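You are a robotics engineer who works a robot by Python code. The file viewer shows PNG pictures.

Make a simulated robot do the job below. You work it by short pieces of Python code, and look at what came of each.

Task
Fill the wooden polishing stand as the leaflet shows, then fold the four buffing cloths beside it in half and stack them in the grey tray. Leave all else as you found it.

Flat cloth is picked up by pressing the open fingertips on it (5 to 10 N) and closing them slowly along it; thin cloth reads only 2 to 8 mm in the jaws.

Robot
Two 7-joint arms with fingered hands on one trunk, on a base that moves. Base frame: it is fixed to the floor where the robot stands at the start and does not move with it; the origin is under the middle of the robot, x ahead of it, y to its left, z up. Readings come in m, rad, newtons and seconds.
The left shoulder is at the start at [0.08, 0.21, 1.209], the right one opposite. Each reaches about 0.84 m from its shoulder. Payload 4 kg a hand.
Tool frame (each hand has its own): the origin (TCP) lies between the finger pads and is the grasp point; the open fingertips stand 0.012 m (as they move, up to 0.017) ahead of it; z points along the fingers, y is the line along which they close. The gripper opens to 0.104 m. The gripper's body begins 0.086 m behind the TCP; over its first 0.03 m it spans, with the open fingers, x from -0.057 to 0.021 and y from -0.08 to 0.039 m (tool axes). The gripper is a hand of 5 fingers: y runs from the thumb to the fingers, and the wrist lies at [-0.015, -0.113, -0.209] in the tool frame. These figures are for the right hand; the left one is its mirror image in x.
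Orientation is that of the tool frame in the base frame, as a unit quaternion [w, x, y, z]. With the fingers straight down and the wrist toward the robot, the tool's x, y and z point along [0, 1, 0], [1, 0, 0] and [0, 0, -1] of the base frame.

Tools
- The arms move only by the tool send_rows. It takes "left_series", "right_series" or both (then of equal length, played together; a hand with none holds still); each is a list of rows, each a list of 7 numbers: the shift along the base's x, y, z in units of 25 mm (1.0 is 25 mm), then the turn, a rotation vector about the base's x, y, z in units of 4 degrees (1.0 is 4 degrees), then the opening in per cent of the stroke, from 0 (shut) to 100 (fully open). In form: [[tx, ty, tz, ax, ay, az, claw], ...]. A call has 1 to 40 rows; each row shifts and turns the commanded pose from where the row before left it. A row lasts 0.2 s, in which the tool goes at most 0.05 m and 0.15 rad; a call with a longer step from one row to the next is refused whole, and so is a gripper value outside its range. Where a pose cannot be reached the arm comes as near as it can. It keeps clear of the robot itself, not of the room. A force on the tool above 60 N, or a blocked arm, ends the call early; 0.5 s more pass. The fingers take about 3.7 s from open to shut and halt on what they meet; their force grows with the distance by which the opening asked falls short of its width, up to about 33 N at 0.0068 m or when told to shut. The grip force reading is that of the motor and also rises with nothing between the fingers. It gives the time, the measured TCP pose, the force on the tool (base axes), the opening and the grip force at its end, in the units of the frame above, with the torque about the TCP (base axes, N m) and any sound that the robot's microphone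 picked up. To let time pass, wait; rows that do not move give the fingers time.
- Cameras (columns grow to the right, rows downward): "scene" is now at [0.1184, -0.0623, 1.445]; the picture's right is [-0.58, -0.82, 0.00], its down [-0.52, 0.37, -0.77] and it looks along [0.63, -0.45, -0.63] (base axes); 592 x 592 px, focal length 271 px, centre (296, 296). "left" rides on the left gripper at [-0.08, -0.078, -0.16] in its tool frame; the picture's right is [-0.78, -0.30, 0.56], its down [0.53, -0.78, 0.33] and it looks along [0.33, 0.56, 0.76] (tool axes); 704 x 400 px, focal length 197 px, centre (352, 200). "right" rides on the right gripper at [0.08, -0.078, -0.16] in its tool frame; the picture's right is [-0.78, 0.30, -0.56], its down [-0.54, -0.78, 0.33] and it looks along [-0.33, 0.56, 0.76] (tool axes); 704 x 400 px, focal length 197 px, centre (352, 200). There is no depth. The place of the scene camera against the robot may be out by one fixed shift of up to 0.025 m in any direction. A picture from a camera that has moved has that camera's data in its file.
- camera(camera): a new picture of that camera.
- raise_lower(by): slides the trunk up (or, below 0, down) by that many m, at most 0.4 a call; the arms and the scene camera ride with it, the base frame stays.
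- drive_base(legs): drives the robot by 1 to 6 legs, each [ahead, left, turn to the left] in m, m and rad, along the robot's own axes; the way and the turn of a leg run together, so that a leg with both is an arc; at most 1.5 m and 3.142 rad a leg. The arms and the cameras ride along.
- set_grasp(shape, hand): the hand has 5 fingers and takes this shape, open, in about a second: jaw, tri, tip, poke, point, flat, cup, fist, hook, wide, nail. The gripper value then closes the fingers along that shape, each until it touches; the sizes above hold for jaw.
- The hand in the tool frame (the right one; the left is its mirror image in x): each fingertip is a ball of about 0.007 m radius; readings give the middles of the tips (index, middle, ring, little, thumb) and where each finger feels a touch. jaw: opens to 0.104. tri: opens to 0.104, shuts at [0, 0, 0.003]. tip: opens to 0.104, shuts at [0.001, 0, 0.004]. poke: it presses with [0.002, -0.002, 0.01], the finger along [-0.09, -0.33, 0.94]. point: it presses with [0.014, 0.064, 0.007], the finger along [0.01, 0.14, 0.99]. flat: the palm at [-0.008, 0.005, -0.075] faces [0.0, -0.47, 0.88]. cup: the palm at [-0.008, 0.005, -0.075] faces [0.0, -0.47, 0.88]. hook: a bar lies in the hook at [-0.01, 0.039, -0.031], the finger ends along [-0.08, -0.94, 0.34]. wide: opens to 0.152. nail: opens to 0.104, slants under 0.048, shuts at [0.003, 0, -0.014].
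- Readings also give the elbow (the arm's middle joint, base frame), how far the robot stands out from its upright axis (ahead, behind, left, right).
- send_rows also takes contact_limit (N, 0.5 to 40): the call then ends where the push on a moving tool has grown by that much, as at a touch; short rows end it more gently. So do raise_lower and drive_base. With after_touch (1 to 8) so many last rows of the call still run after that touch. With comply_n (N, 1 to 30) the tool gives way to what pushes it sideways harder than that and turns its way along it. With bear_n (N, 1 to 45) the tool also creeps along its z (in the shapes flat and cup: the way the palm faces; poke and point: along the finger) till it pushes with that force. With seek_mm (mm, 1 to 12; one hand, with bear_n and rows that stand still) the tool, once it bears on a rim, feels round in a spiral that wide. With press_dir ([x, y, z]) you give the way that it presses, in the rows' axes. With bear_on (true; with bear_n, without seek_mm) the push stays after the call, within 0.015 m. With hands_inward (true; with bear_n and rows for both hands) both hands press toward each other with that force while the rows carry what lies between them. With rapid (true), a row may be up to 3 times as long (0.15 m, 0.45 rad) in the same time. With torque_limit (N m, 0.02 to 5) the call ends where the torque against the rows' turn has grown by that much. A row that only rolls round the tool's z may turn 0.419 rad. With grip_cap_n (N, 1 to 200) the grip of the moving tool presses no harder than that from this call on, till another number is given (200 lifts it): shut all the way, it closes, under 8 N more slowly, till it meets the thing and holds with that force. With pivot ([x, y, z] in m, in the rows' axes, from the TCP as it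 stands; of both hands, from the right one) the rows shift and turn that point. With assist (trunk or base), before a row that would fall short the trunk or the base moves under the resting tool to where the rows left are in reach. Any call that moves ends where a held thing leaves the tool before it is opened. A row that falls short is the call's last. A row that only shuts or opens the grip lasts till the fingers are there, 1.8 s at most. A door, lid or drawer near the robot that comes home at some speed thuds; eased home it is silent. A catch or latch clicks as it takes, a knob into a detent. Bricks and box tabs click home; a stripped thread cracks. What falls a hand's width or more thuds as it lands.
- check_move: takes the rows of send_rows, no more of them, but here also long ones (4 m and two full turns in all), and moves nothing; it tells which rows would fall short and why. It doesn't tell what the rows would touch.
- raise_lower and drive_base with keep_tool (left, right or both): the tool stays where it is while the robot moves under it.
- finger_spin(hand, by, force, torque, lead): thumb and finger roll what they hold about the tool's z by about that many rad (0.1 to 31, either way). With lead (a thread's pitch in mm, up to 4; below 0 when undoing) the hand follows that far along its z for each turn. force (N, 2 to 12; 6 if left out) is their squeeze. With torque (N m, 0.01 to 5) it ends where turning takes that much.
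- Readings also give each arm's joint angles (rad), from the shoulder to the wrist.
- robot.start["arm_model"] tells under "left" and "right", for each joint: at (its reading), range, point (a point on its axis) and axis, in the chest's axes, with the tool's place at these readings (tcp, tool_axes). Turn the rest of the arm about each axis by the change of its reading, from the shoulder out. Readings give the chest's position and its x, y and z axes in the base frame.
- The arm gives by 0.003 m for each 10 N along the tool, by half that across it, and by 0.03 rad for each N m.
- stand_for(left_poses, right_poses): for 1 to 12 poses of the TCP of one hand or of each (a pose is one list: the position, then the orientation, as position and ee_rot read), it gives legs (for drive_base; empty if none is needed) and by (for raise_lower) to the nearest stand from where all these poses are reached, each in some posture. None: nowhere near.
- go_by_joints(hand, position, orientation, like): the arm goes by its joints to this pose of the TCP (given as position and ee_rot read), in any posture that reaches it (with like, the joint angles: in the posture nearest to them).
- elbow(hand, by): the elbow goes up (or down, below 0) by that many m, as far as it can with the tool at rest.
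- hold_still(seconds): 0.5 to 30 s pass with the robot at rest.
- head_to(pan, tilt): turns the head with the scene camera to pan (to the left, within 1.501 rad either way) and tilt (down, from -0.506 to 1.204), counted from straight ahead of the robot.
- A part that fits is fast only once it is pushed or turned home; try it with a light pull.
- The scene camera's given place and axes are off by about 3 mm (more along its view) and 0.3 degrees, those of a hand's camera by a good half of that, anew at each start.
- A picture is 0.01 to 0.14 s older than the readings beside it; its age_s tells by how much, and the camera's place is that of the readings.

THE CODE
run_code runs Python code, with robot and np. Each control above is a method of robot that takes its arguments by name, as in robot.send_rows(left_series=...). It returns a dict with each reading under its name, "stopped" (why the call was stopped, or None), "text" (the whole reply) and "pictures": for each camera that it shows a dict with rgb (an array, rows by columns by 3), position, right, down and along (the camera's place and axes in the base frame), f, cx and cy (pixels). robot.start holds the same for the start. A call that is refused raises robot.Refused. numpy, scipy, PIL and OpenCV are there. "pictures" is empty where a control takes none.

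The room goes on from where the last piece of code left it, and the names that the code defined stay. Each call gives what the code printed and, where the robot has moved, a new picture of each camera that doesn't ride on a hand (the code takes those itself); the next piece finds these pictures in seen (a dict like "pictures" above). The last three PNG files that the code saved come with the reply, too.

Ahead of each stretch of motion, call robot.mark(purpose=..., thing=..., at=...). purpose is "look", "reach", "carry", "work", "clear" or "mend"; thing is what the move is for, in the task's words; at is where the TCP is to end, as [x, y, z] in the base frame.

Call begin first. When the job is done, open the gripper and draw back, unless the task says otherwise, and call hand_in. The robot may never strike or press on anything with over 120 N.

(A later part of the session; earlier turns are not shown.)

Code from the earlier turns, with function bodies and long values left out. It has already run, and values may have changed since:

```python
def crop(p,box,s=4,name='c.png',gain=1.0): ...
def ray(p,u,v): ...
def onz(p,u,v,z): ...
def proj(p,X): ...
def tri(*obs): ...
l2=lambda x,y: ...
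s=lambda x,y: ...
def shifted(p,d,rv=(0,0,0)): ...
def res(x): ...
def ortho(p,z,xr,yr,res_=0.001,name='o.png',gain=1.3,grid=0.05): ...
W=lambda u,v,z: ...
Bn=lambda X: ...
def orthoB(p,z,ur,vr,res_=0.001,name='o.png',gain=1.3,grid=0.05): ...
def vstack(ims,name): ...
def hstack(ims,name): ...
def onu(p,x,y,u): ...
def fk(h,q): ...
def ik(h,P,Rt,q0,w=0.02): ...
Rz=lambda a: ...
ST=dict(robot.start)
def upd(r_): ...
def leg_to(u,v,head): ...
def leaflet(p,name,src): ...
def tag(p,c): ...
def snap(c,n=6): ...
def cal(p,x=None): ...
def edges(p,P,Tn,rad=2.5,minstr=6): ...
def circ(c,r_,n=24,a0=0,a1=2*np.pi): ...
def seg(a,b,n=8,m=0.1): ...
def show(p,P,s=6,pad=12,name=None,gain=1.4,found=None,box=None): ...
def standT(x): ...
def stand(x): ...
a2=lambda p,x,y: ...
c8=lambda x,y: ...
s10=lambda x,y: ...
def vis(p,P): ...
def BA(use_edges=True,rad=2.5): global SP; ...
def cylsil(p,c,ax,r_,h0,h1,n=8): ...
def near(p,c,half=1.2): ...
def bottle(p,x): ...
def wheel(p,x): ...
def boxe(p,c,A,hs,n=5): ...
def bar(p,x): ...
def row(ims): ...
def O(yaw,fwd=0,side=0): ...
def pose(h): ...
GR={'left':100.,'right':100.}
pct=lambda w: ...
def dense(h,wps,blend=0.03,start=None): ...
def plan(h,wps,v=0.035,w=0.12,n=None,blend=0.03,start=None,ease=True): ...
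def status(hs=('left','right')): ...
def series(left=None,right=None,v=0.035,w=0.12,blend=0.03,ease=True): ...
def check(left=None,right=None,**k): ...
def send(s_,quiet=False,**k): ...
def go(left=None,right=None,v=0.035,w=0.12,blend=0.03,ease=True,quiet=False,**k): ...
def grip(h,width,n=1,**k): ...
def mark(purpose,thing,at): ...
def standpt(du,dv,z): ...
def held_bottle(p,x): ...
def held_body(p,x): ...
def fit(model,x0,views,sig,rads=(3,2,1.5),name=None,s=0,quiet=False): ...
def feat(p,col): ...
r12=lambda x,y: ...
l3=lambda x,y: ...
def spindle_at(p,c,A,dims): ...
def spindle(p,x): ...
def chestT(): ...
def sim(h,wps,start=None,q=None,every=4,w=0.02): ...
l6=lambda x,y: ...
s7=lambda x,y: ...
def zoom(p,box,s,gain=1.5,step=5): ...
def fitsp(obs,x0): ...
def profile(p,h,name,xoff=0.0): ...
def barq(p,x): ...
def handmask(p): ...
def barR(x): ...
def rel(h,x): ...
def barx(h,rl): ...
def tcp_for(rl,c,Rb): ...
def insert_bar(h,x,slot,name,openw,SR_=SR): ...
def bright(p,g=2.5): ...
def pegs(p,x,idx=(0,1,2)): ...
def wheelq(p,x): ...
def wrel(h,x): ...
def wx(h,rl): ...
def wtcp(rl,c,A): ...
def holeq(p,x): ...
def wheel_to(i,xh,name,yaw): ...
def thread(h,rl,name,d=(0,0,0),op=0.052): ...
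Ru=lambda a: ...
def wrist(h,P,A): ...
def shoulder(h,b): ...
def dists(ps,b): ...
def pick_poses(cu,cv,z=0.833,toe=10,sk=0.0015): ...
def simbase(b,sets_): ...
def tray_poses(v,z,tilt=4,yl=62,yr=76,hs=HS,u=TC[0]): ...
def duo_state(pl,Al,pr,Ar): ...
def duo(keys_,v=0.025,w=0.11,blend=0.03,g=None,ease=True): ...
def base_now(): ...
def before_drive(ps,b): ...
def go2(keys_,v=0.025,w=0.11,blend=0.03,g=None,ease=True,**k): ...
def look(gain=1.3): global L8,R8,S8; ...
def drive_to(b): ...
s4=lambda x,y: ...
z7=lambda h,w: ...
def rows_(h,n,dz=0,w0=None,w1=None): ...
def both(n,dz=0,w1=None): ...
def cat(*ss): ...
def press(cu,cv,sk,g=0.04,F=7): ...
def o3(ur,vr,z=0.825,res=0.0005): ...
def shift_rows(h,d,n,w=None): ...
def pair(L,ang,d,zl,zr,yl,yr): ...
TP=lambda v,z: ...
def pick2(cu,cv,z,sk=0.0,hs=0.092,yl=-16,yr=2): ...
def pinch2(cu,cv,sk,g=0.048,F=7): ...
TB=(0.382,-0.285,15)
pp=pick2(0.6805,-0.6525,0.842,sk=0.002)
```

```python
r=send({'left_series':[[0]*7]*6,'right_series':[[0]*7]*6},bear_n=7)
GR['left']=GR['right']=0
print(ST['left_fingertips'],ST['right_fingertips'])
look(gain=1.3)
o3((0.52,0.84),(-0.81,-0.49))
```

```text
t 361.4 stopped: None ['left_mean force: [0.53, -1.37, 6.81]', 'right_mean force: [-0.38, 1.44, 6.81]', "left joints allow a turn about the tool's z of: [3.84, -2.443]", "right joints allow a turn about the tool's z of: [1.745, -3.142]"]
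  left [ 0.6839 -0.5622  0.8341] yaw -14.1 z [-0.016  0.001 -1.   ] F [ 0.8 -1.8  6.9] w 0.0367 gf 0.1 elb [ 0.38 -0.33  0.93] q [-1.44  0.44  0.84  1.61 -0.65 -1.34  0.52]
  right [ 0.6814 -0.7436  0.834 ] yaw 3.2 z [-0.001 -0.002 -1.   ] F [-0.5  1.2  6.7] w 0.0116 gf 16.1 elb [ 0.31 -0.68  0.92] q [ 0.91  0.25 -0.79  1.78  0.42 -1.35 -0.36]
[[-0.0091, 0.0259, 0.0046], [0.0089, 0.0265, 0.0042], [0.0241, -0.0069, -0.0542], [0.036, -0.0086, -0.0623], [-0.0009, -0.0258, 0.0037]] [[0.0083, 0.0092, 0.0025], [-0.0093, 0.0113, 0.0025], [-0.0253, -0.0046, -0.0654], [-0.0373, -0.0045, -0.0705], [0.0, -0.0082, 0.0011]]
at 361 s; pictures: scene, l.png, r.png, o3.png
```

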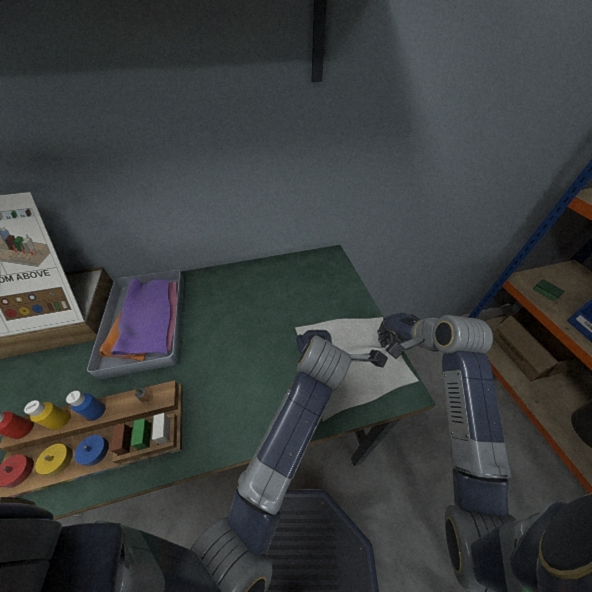

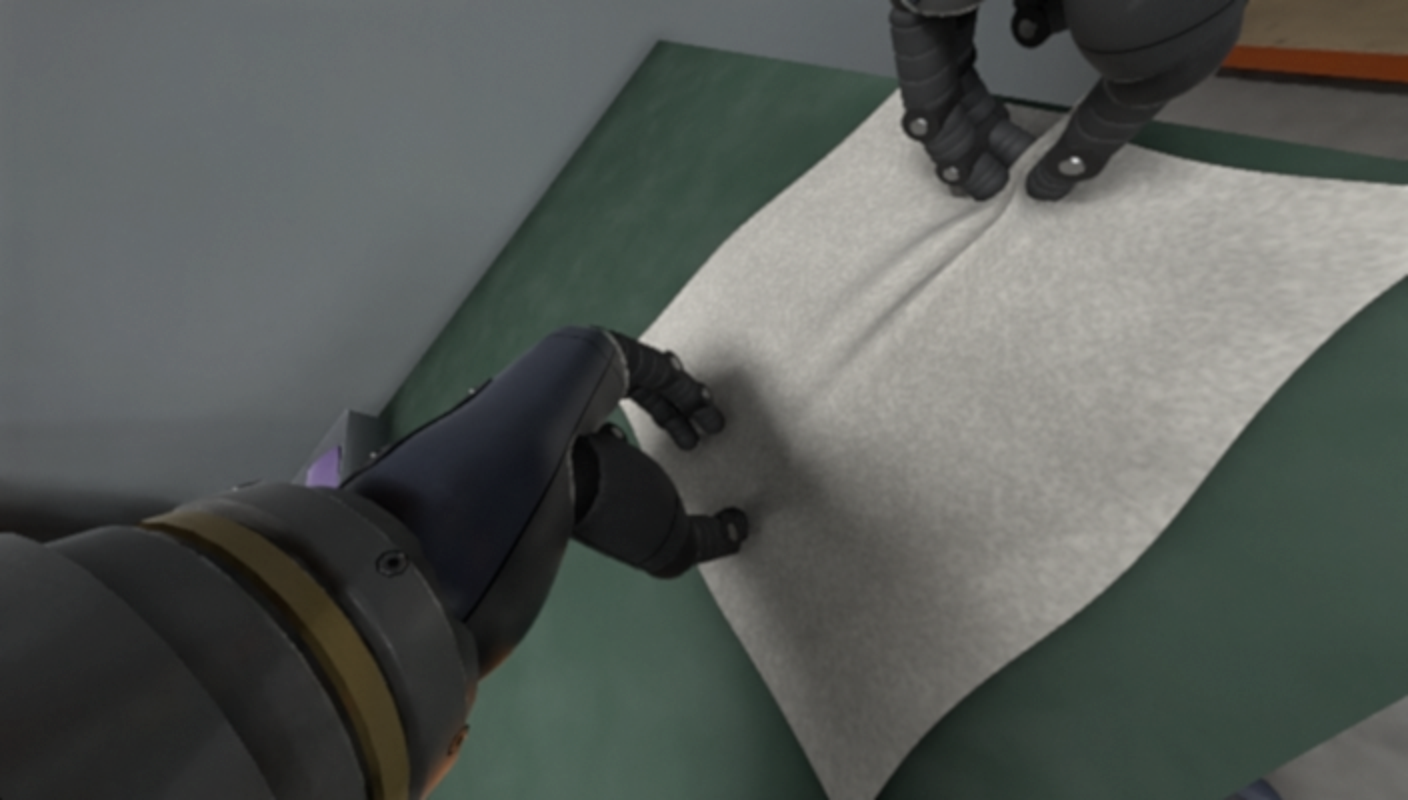

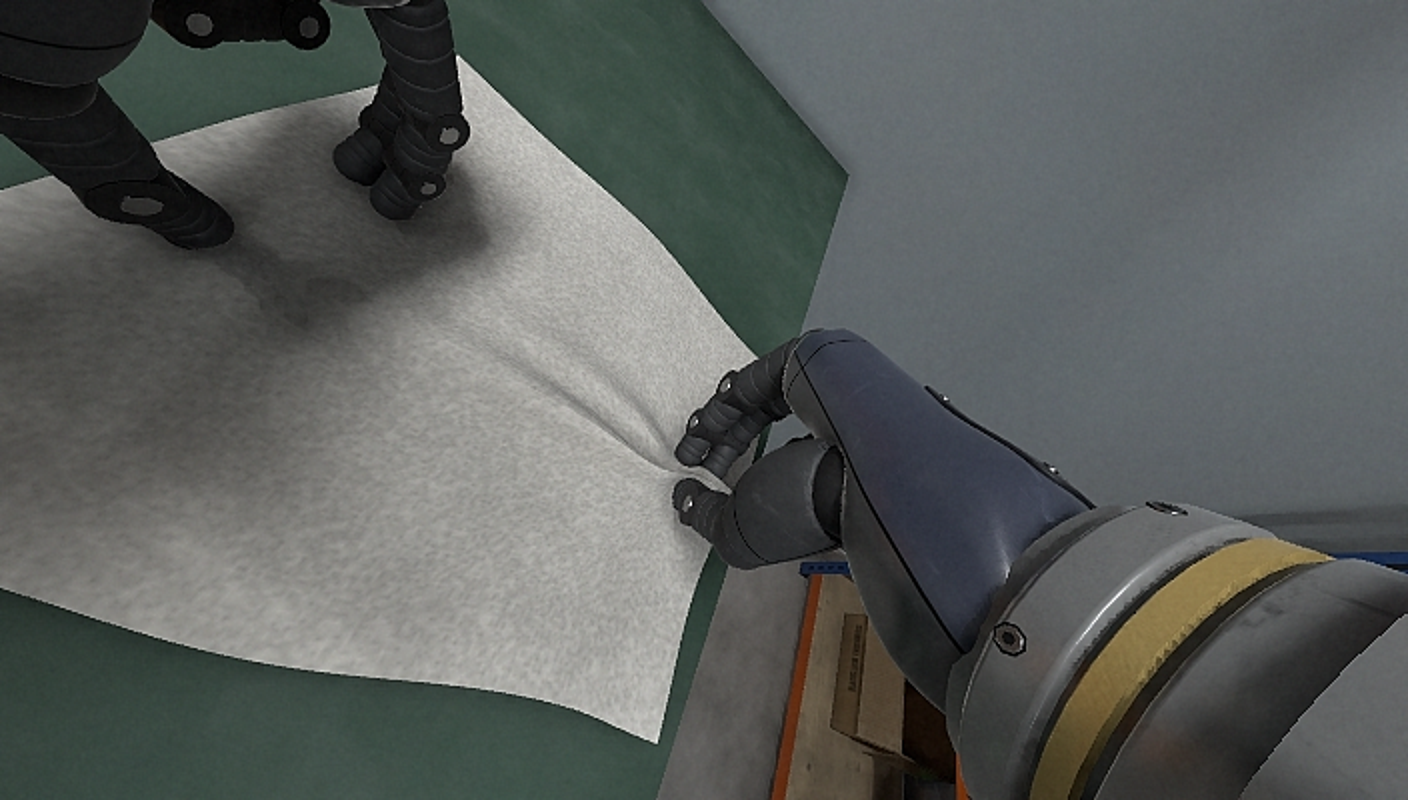

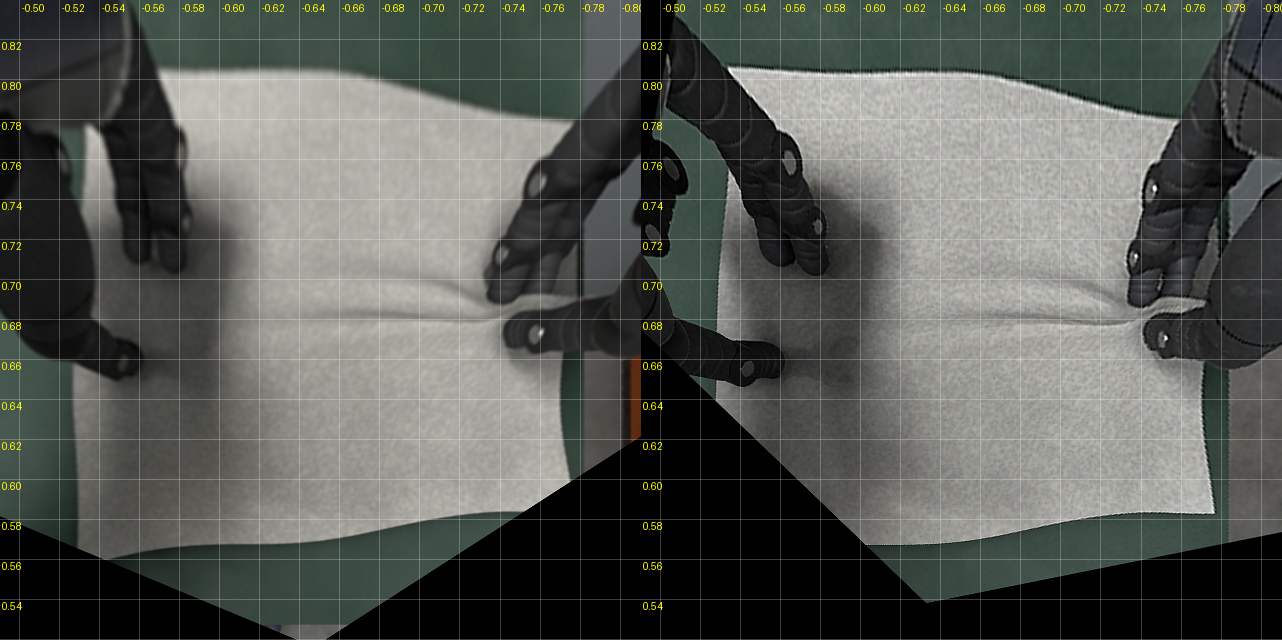

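```python
print(r['text'])
```

```text
t: 361.4
left_position: [0.4858, -0.7401, 0.8341]
left_ee_rot: [-0.006, 0.872, 0.489, -0.005]
left_wrist_force: [0.2, -1.9, 6.9]
left_mean force: [0.53, -1.37, 6.81]
left_moment: [-0.12, 0.0, 0.07]
left_gripper_width: 0.0367
left_gripper_force: 0.1
left_shape: tri
left_fingertips: [[-0.0091, 0.0259, 0.0046], [0.0089, 0.0265, 0.0042], [0.0241, -0.0069, -0.0542], [0.036, -0.0086, -0.0623], [-0.0009, -0.0258, 0.0037]]
left_joint angles: [-1.435, 0.44, 0.845, 1.609, -0.654, -1.342, 0.524]
left_elbow: [0.264, -0.425, 0.932]
right_position: [0.4294, -0.9126, 0.834]
right_ee_rot: [0.0, 0.789, 0.615, -0.001]
right_wrist_force: [-0.1, 1.3, 6.7]
right_mean force: [-0.38, 1.44, 6.81]
right_moment: [0.08, -0.18, -0.01]
right_gripper_width: 0.0116
right_gripper_force: 16.1
right_shape: tri
right_fingertips: [[0.0083, 0.0092, 0.0025], [-0.0093, 0.0113, 0.0025], [-0.0253, -0.0046, -0.0654], [-0.0373, -0.0045, -0.0705], [0.0, -0.0082, 0.0011]]
right_joint angles: [0.909, 0.246, -0.789, 1.778, 0.417, -1.346, -0.363]
right_elbow: [0.094, -0.742, 0.915]
left joints allow a turn about the tool's z of: [3.84, -2.443]
right joints allow a turn about the tool's z of: [1.745, -3.142]
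trunk travel left (down, up): [-0.585, 0.255]
robot x, y, heading: [0.1458, -0.4597, -0.56]
stands out: [0.54, 0.27, 0.29, 0.32]
chest position: [0.1463, -0.4619, 1.2094]
chest axes: [[0.8468, -0.5319, -0.0007], [0.5319, 0.8468, 0.0005], [0.0003, -0.0008, 1.0]]
head pan, tilt: [-0.002, 0.848]
at 361 s; pictures: none, as the robot has not moved
```

```python
mark('mend','white buffing cloth',(0.683,-0.561,0.834))
GR['left']=pct(0.037)
go(left=[((0.683,-0.5615,0.843),O(-14,-1,0),0.037),((0.683,-0.561,0.843),O(-14,-1,0),0.05)],v=0.006,blend=0.003)
send({'left_series':rows_('left',2,dz=-0.006)+rows_('left',7)},bear_n=6)
print(ST['left_fingertips'])
r=send({'left_series':rows_('left',9,w1=0)+[[0]*7]*2},bear_n=6,grip_cap_n=16)
if not ST['stopped']: GR['left']=0
print(ST['left_fingertips'],ST['right_fingertips'])
look(gain=1.3)
o3((0.52,0.84),(-0.81,-0.49))
```

```text
t 363.6 stopped: None ["left joints allow a turn about the tool's z of: [3.84, -2.443]"]
  left [ 0.6829 -0.5606  0.84  ] yaw -13.7 z [-0.021  0.004 -1.   ] F [-0.3 -0.8  0.6] w 0.0483 gf 0.0 elb [ 0.38 -0.33  0.93] q [-1.43  0.45  0.84  1.62 -0.66 -1.37  0.52]
t 365.9 stopped: None ['left_mean force: [-1.88, -1.37, 6.04]', 'right_mean force: [-0.5, 0.8, 8.7]', "left joints allow a turn about the tool's z of: [3.84, -2.443]"]
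  left [ 0.6831 -0.5609  0.8345] yaw -13.8 z [-0.018  0.001 -1.   ] F [-1.4 -2.   5.6] w 0.0503 gf 0.1 elb [ 0.38 -0.33  0.93] q [-1.43  0.44  0.84  1.61 -0.66 -1.35  0.53]
[[-0.0079, 0.0318, 0.0041], [0.0084, 0.0312, 0.0033], [0.0241, -0.0069, -0.0542], [0.036, -0.0086, -0.0623], [0.0, -0.0335, 0.003]]
t 367.2 stopped: stopped in row 3 (left hand): the held thing left the tool; the commanded pose is now the measured one ['left_mean force: [0.48, -1.81, 3.98]', 'right_mean force: [-1.08, 1.2, 9.29]', "left joints allow a turn about the tool's z of: [3.84, -2.443]", 'stopped in row 3 (left hand): the held thing left the tool; the commanded pose is now the measured one']
  left [ 0.6831 -0.5607  0.8344] yaw -13.7 z [-0.021  0.004 -1.   ] F [-1.5  1.   2.7] w 0.0321 gf 0.1 elb [ 0.38 -0.33  0.93] q [-1.43  0.44  0.84  1.61 -0.66 -1.35  0.53]
[[-0.0096, 0.0238, 0.0048], [0.0089, 0.0232, 0.0028], [0.025, -0.0072, -0.0559], [0.036, -0.0086, -0.0623], [0.0002, -0.0241, 0.0031]] [[0.0083, 0.0092, 0.0025], [-0.0093, 0.0113, 0.0025], [-0.0253, -0.0046, -0.0654], [-0.0373, -0.0045, -0.0705], [-0.0002, -0.0076, 0.0023]]
at 367 s; pictures: scene, l.png, r.png, o3.png
```

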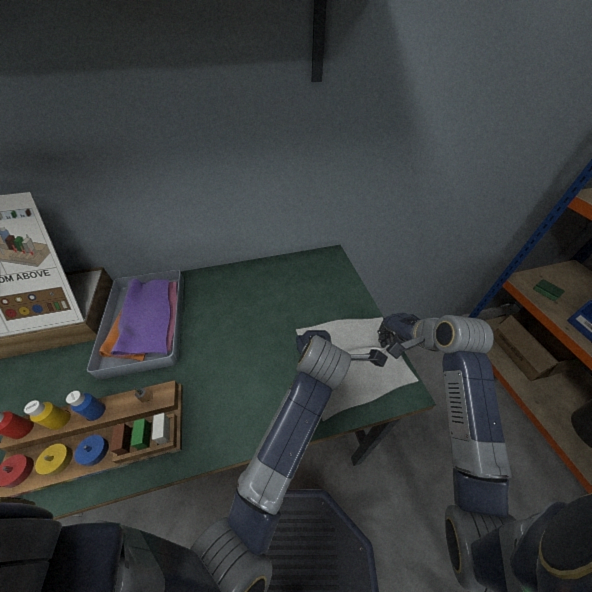

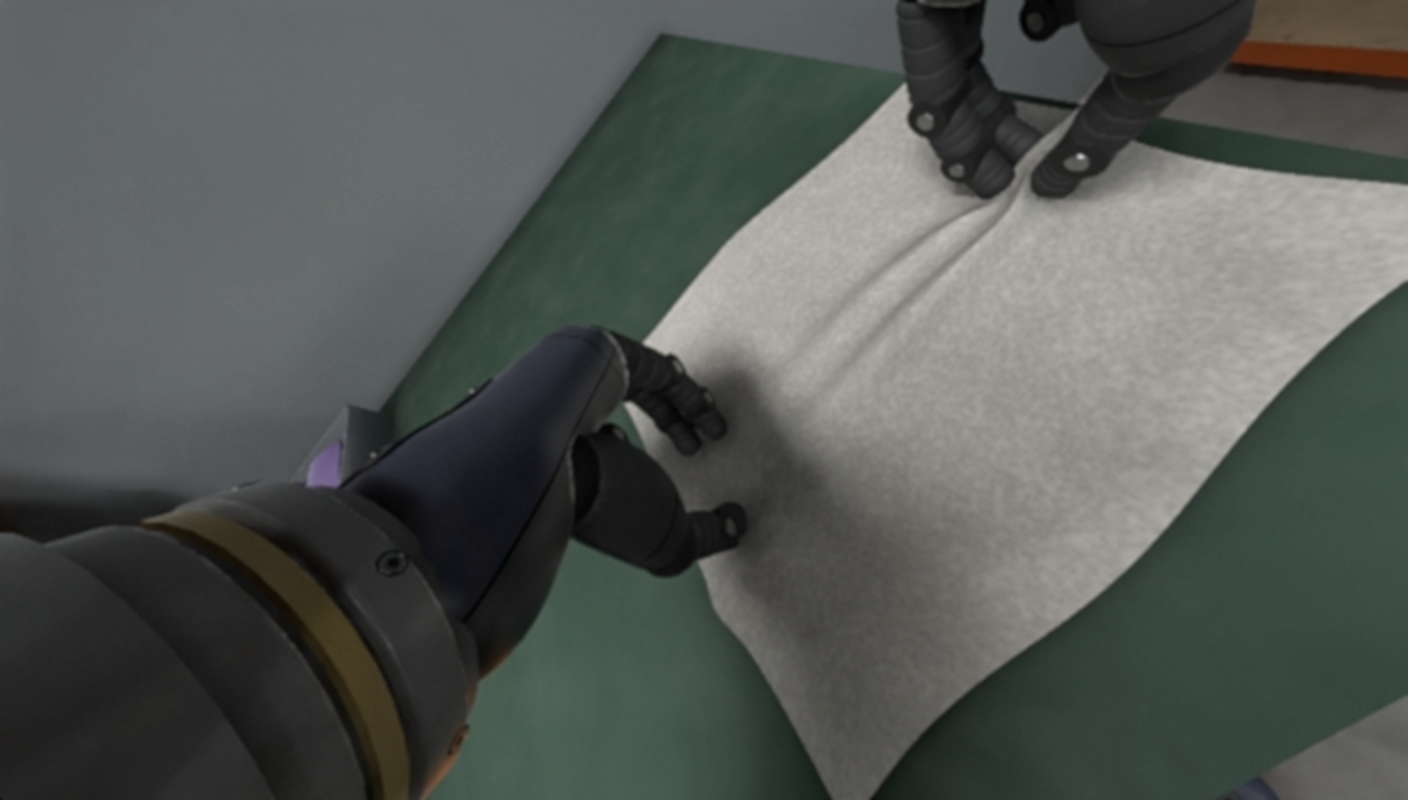

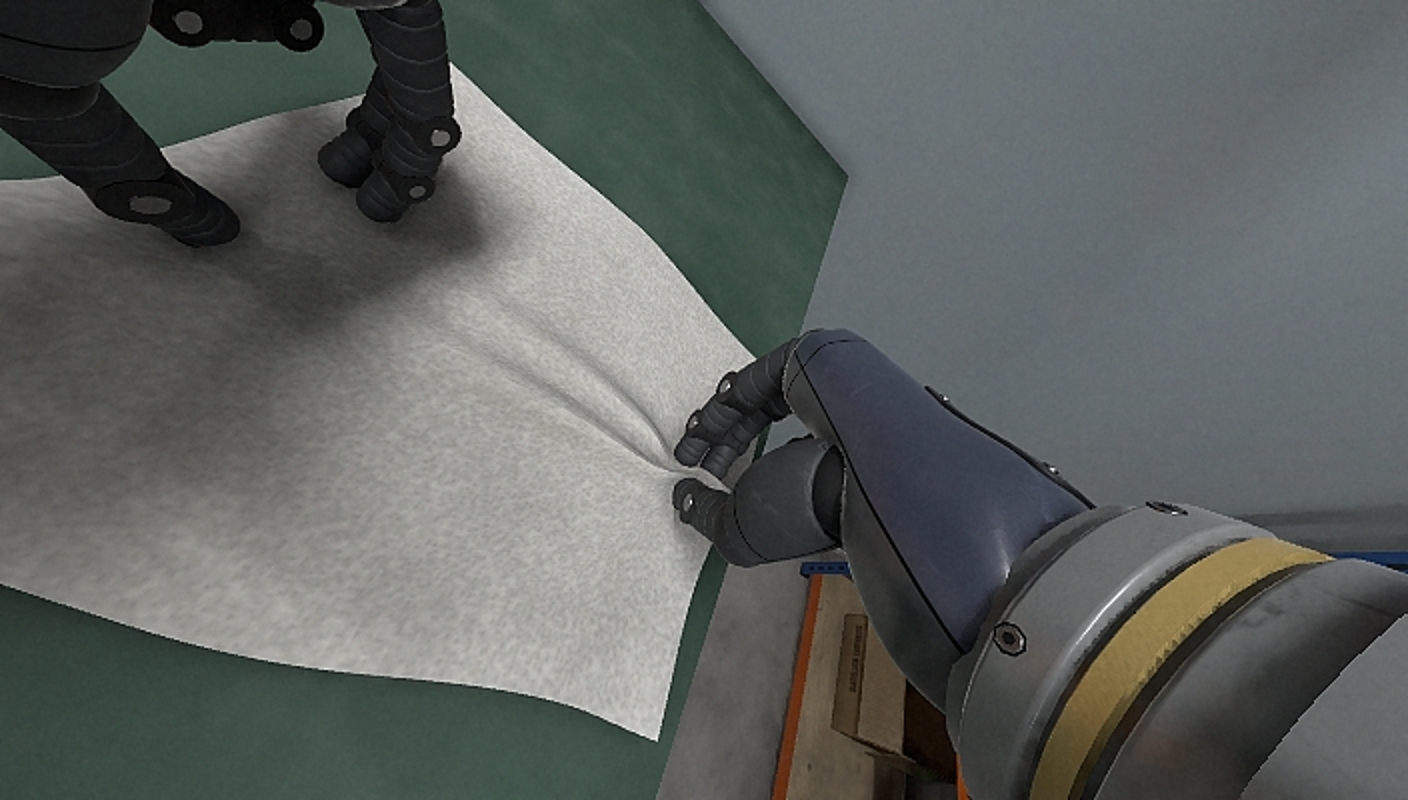

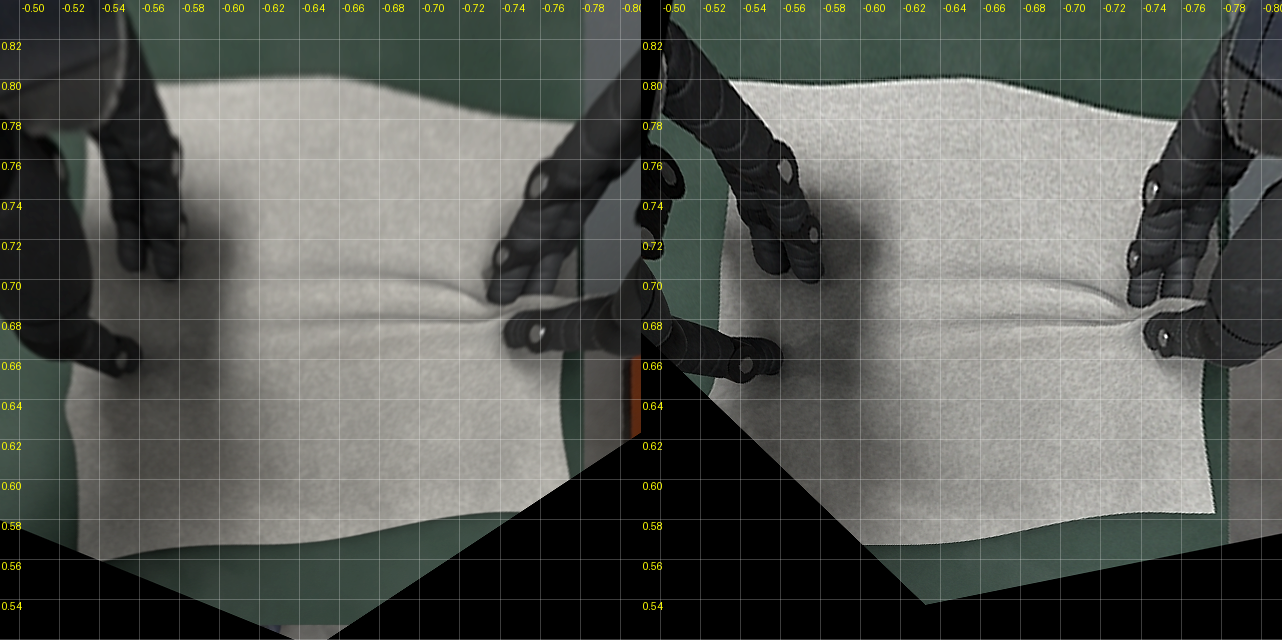

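```python
GR['left']=pct(0.032)
go(left=[((0.682,-0.561,0.843),O(-14,-0.5,0),0.034),((0.680,-0.561,0.843),O(-14,-0.2,0),0.05)],v=0.006,blend=0.003)
send({'left_series':rows_('left',2,dz=-0.007)+rows_('left',7)},bear_n=9)
print(ST['left_fingertips'])
look(gain=1.3)
o3((0.52,0.84),(-0.81,-0.49))
```

```text
t 368.6 stopped: None ["left joints allow a turn about the tool's z of: [3.84, -2.443]"]
  left [ 0.6806 -0.5612  0.8415] yaw -14.2 z [-0.004  0.001 -1.   ] F [ 0.5 -2.  -0.1] w 0.0495 gf 0.1 elb [ 0.38 -0.32  0.93] q [-1.44  0.43  0.83  1.64 -0.66 -1.36  0.53]
t 370.9 stopped: None ['left_mean force: [-1.5, 2.06, 10.11]', 'right_mean force: [-3.0, -2.58, 4.12]', "left joints allow a turn about the tool's z of: [3.84, -2.443]"]
  left [ 0.6804 -0.5615  0.8338] yaw -14.1 z [ 0.004 -0.004 -1.   ] F [-2.2  1.9  7.3] w 0.0496 gf 0.1 elb [ 0.38 -0.32  0.93] q [-1.45  0.41  0.83  1.62 -0.66 -1.34  0.56]
[[-0.0092, 0.0324, 0.0041], [0.0083, 0.0321, 0.0039], [0.0253, -0.0068, -0.0546], [0.036, -0.0086, -0.0623], [-0.0003, -0.033, 0.0027]]
at 371 s; pictures: scene, l.png, r.png, o3.png
```

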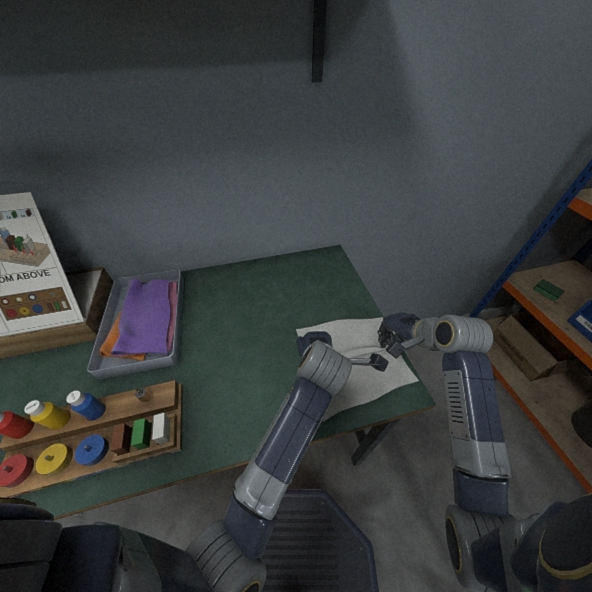

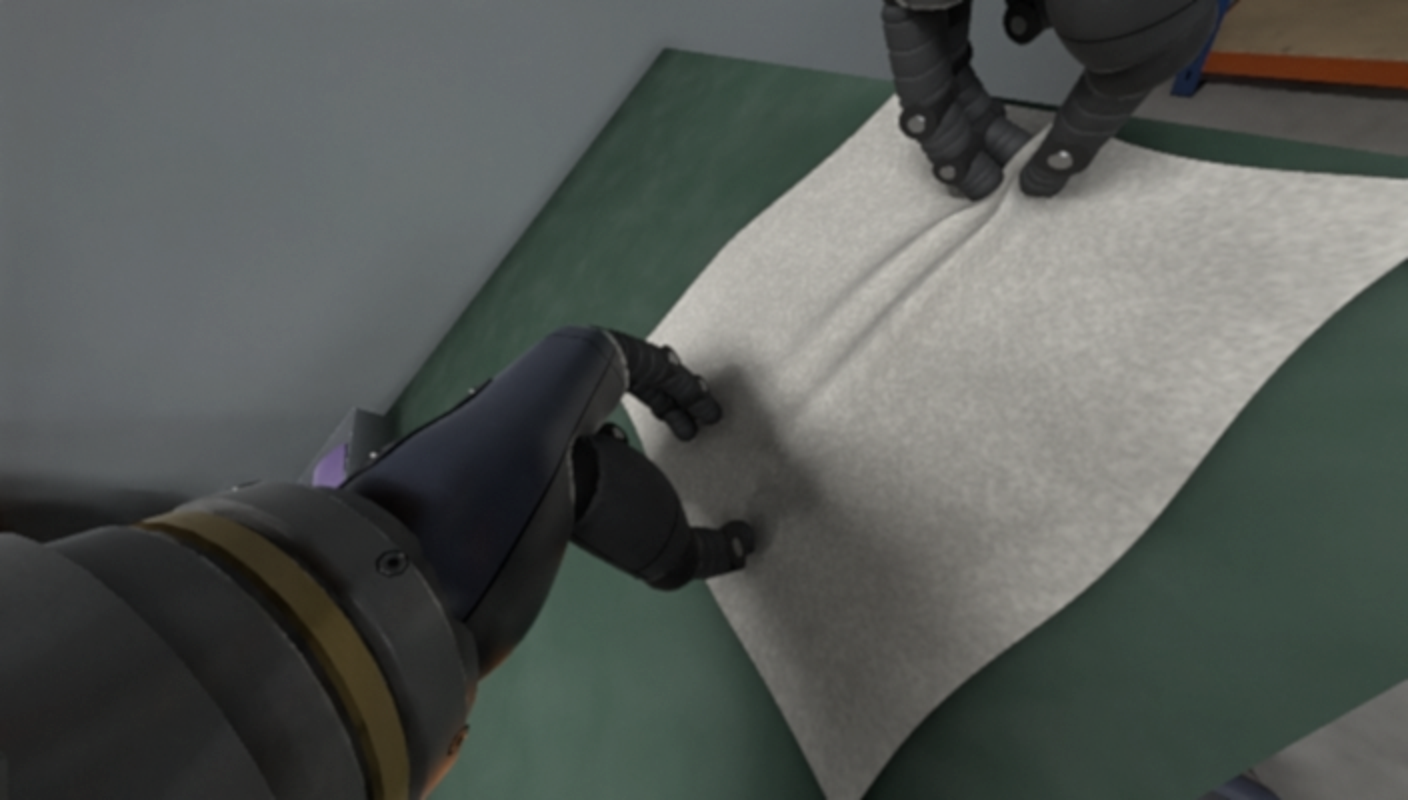

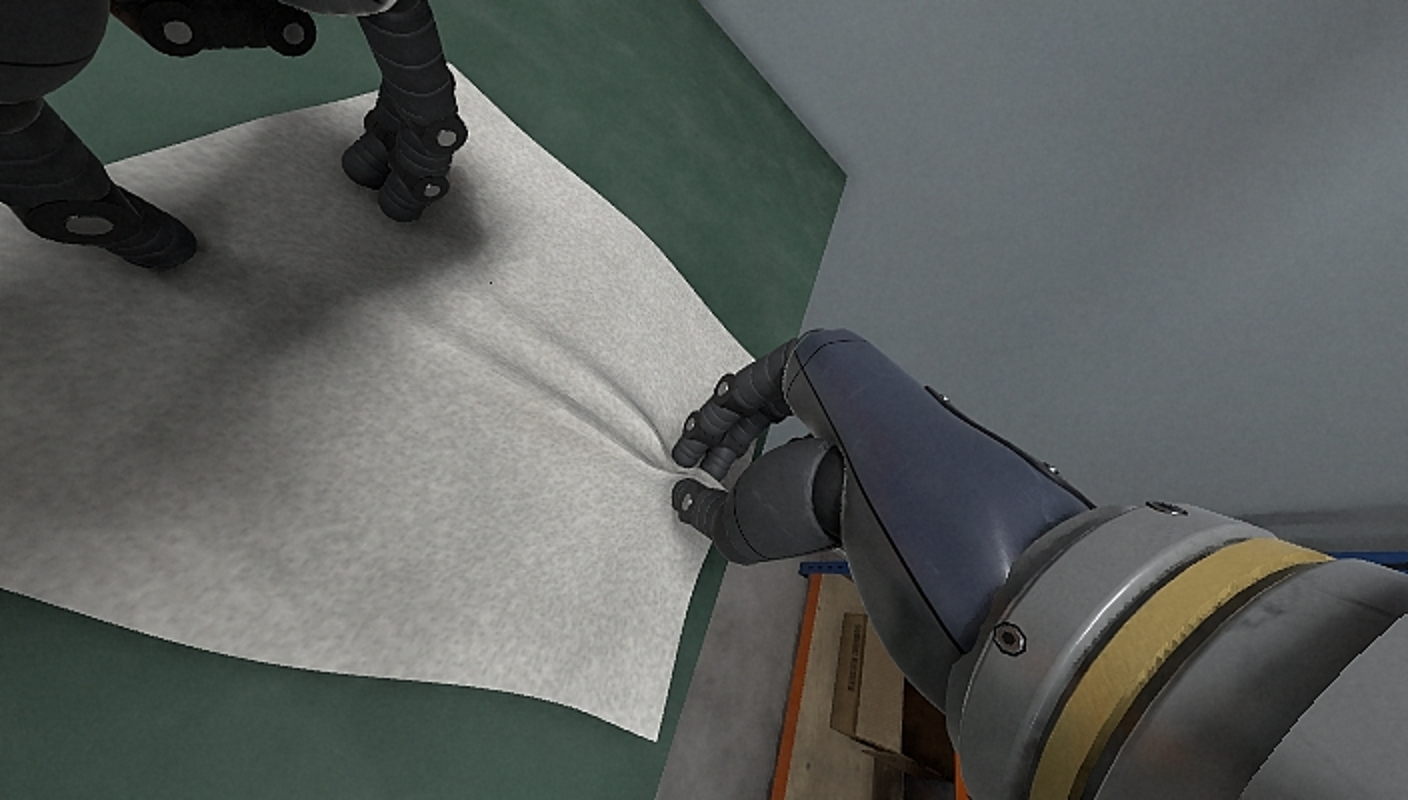

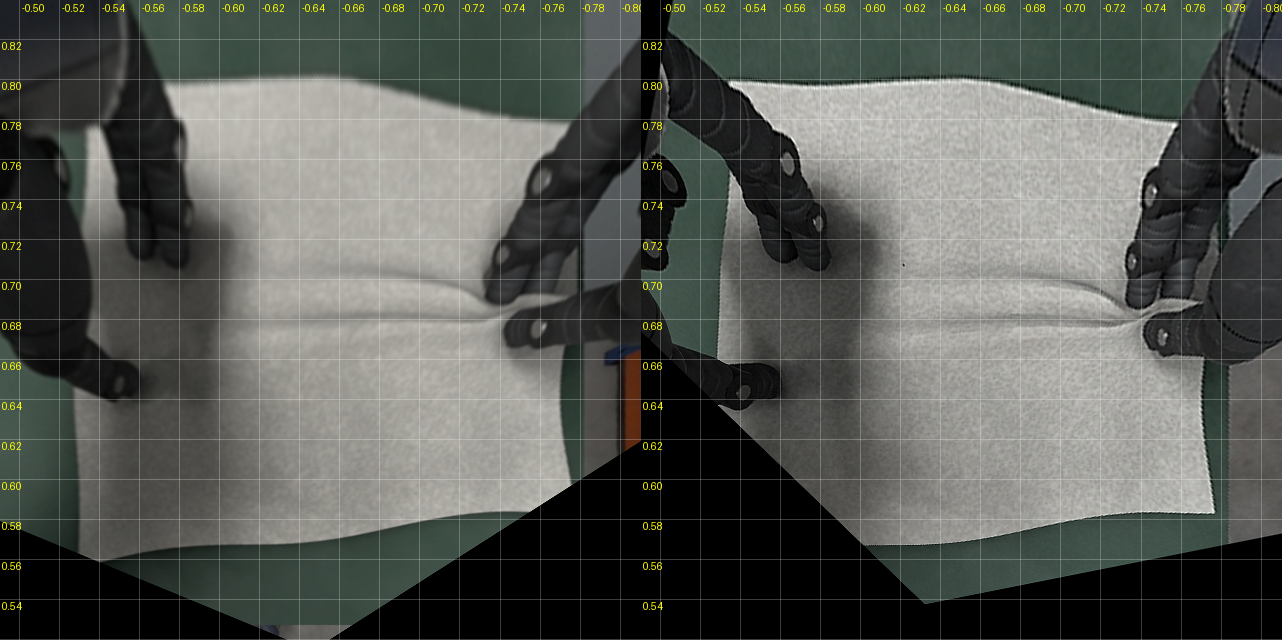

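```python
r=send({'left_series':rows_('left',9,w1=0)+[[0]*7]*2},bear_n=8)
if not ST['stopped']: GR['left']=0
print(ST['left_fingertips'],ST['right_fingertips'])
look(gain=1.3)
o3((0.52,0.84),(-0.81,-0.49))
```

```text
t 374.0 stopped: None ['left_mean force: [0.71, -2.71, 7.69]', 'right_mean force: [-3.34, -1.97, 4.57]', "left joints allow a turn about the tool's z of: [3.84, -2.443]"]
  left [ 0.6821 -0.5623  0.833 ] yaw -14.1 z [ 0.007 -0.007 -1.   ] F [ 1.  -2.6  8.4] w 0.0151 gf 16.5 elb [ 0.38 -0.32  0.93] q [-1.45  0.41  0.83  1.62 -0.66 -1.33  0.56]
[[-0.0092, 0.0159, 0.0033], [0.0094, 0.0143, 0.003], [0.0249, -0.0043, -0.0665], [0.0366, -0.0056, -0.0697], [-0.001, -0.0051, 0.0002]] [[0.0087, 0.0078, 0.003], [-0.0089, 0.0096, 0.003], [-0.0253, -0.0046, -0.0654], [-0.0373, -0.0045, -0.0705], [-0.0003, -0.0096, 0.0024]]
at 374 s; pictures: scene, l.png, r.png, o3.png
```

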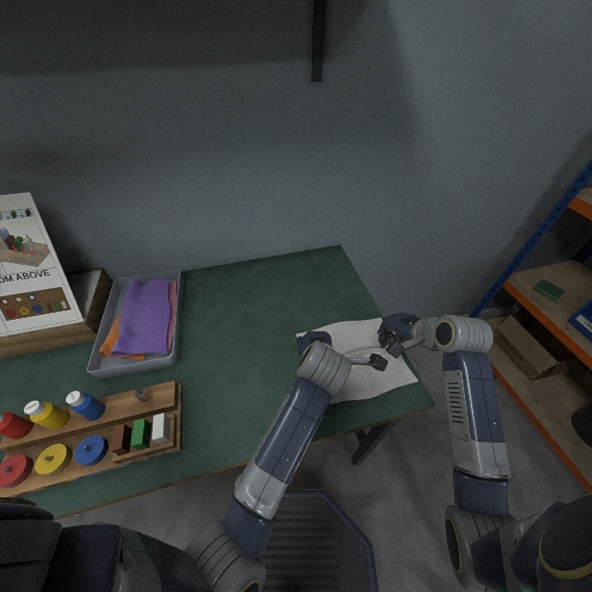

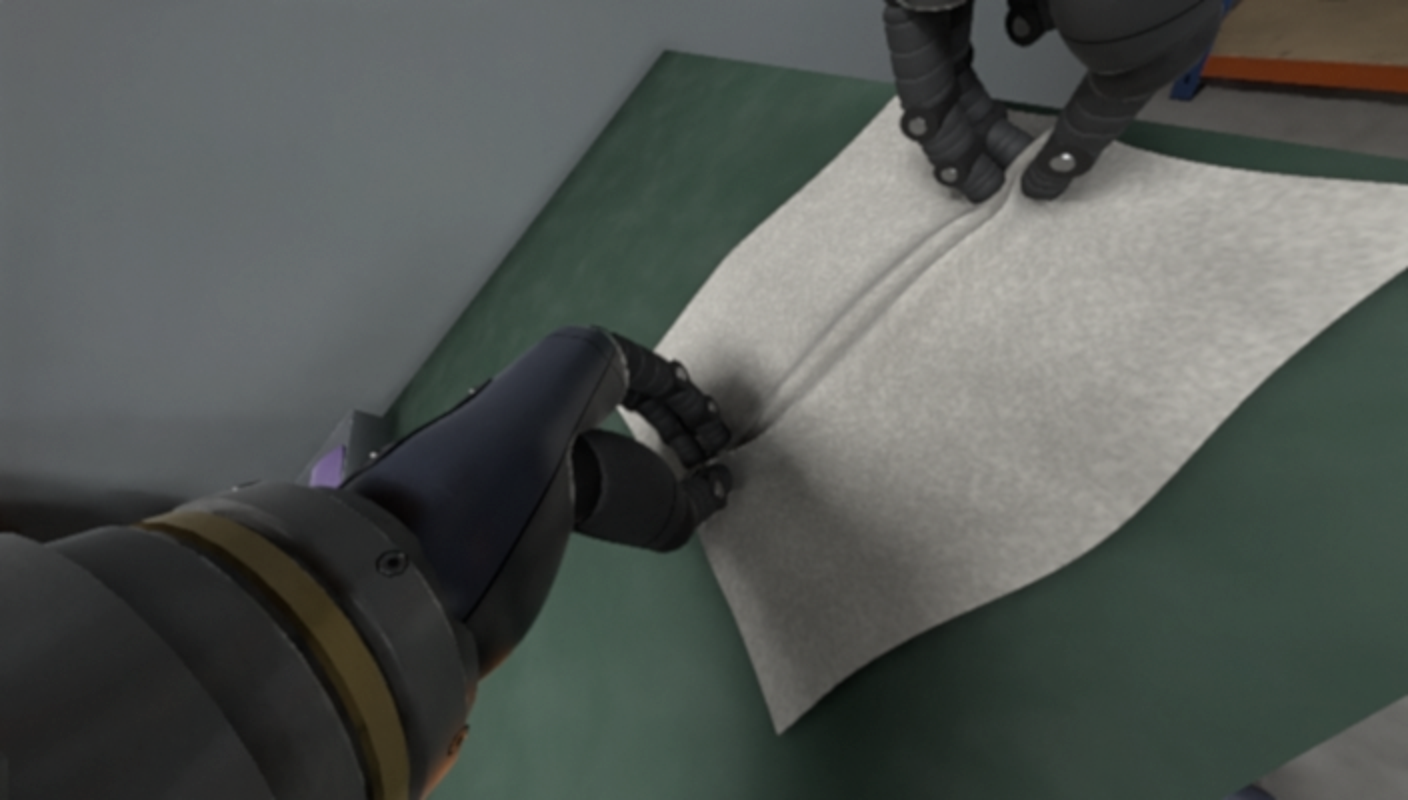

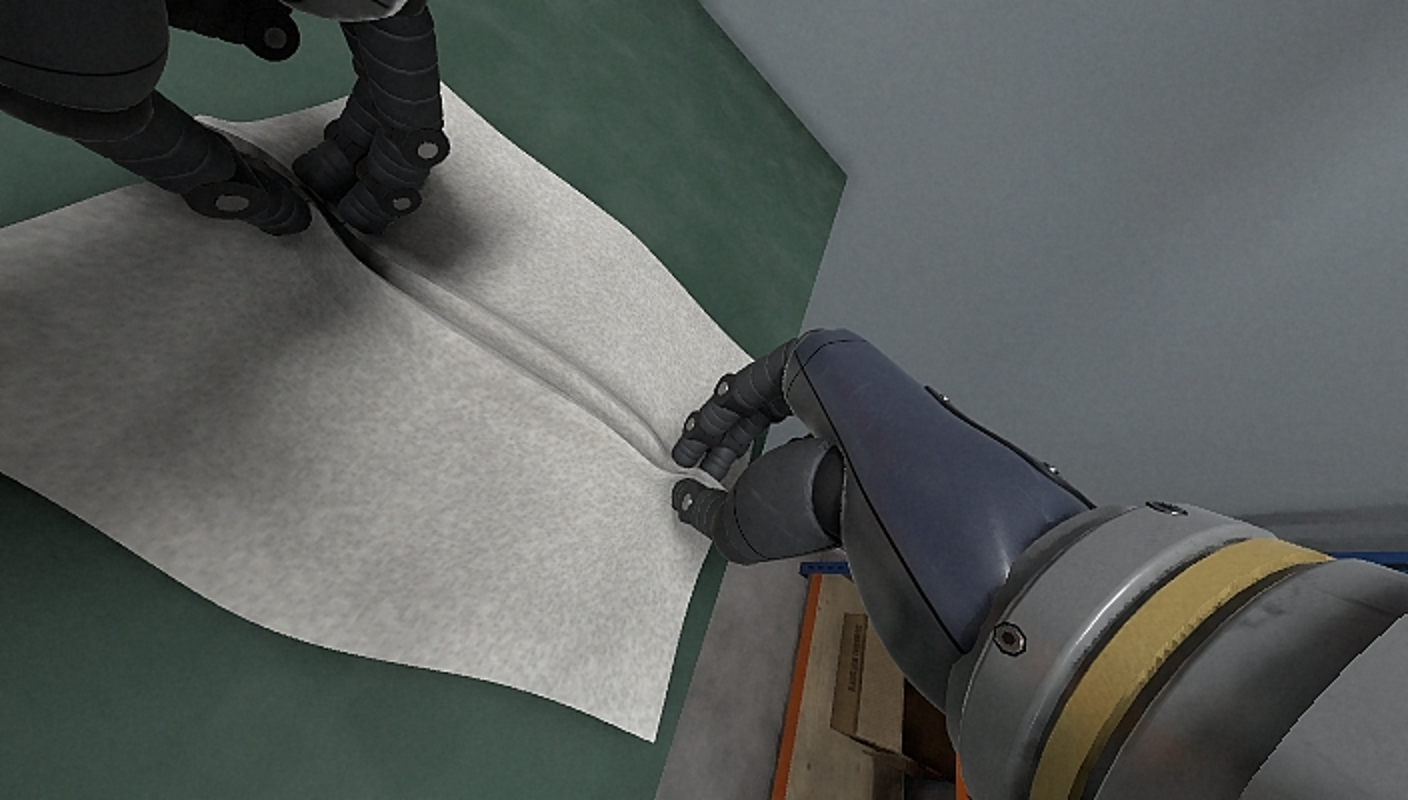

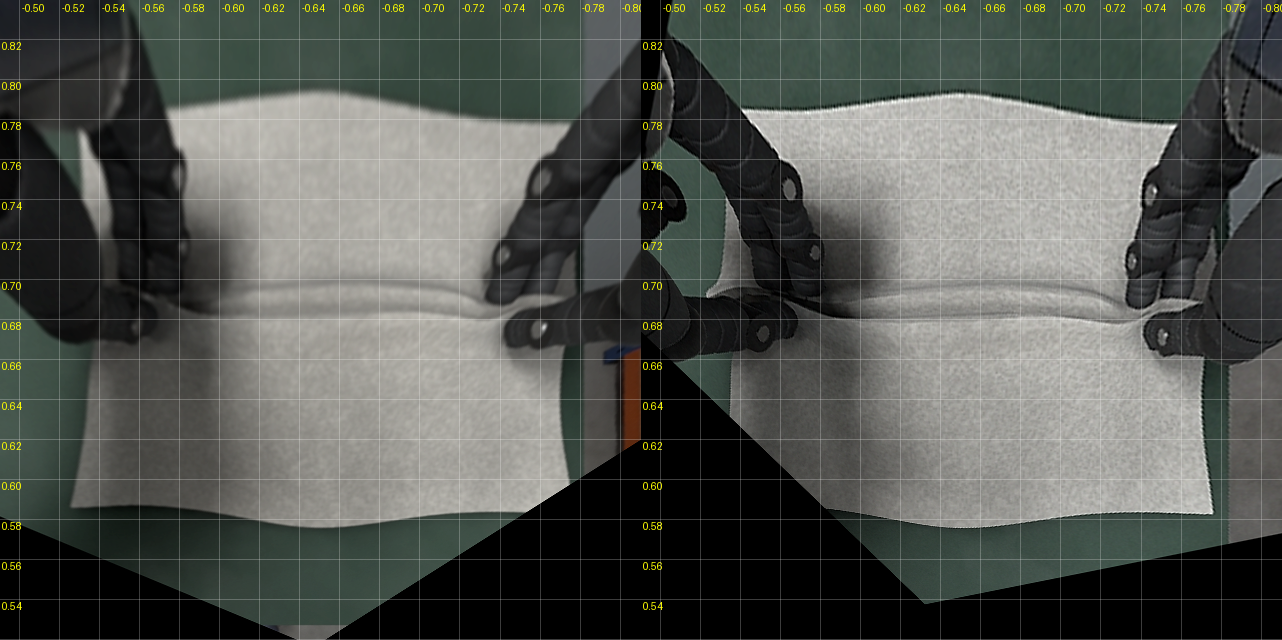

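```python
mark('carry','white buffing cloth',(0.938,-0.115,0.895))
pre=before_drive(pair((0.815,-0.29),-16,0.176,0.98,0.98,50,65),TB)
print({h:v[0] for h,v in pre.items()})
go2([pick2(0.682,-0.652,0.87,sk=0.001,hs=0.089,yl=-15,yr=2),pick2(0.684,-0.648,0.955,sk=0.001,hs=0.088,yl=-18,yr=1),pre],v=0.016,w=0.08)
print(ST['left_fingertips'],ST['right_fingertips'])
look(gain=1.3)
```

```text
{'left': array([ 0.6492, -0.615 ,  0.98  ]), 'right': array([ 0.772 , -0.7411,  0.98  ])}
t 378.8 stopped: None ["left joints allow a turn about the tool's z of: [2.269, -1.745]", "right joints allow a turn about the tool's z of: [1.571, -1.396]"]
  left [ 0.6475 -0.6133  0.9758] yaw 20.4 z [-0.011  0.001 -1.   ] F [ 1.  -0.7 -1.3] w 0.0104 gf 16.2 elb [ 0.38 -0.45  1.02] q [-1.4   0.94  0.63  1.36 -1.22 -1.84  1.02]
  right [ 0.7724 -0.7422  0.9772] yaw 35.1 z [ 0.004  0.001 -1.   ] F [-0.3  1.3 -0.6] w 0.0048 gf 15.9 elb [ 0.44 -0.8   1.01] q [ 0.61  0.92 -0.64  1.4   1.   -1.6  -0.6 ]
[[-0.008, 0.0107, 0.0032], [0.0086, 0.0132, 0.004], [0.0249, -0.0043, -0.0665], [0.0366, -0.0056, -0.0697], [0.0009, -0.006, 0.0009]] [[0.0085, 0.0093, 0.0048], [-0.0089, 0.0082, 0.0026], [-0.0253, -0.0046, -0.0654], [-0.0373, -0.0045, -0.0705], [0.0039, -0.008, 0.0034]]
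at 380 s; pictures: scene, l.png, r.png
```

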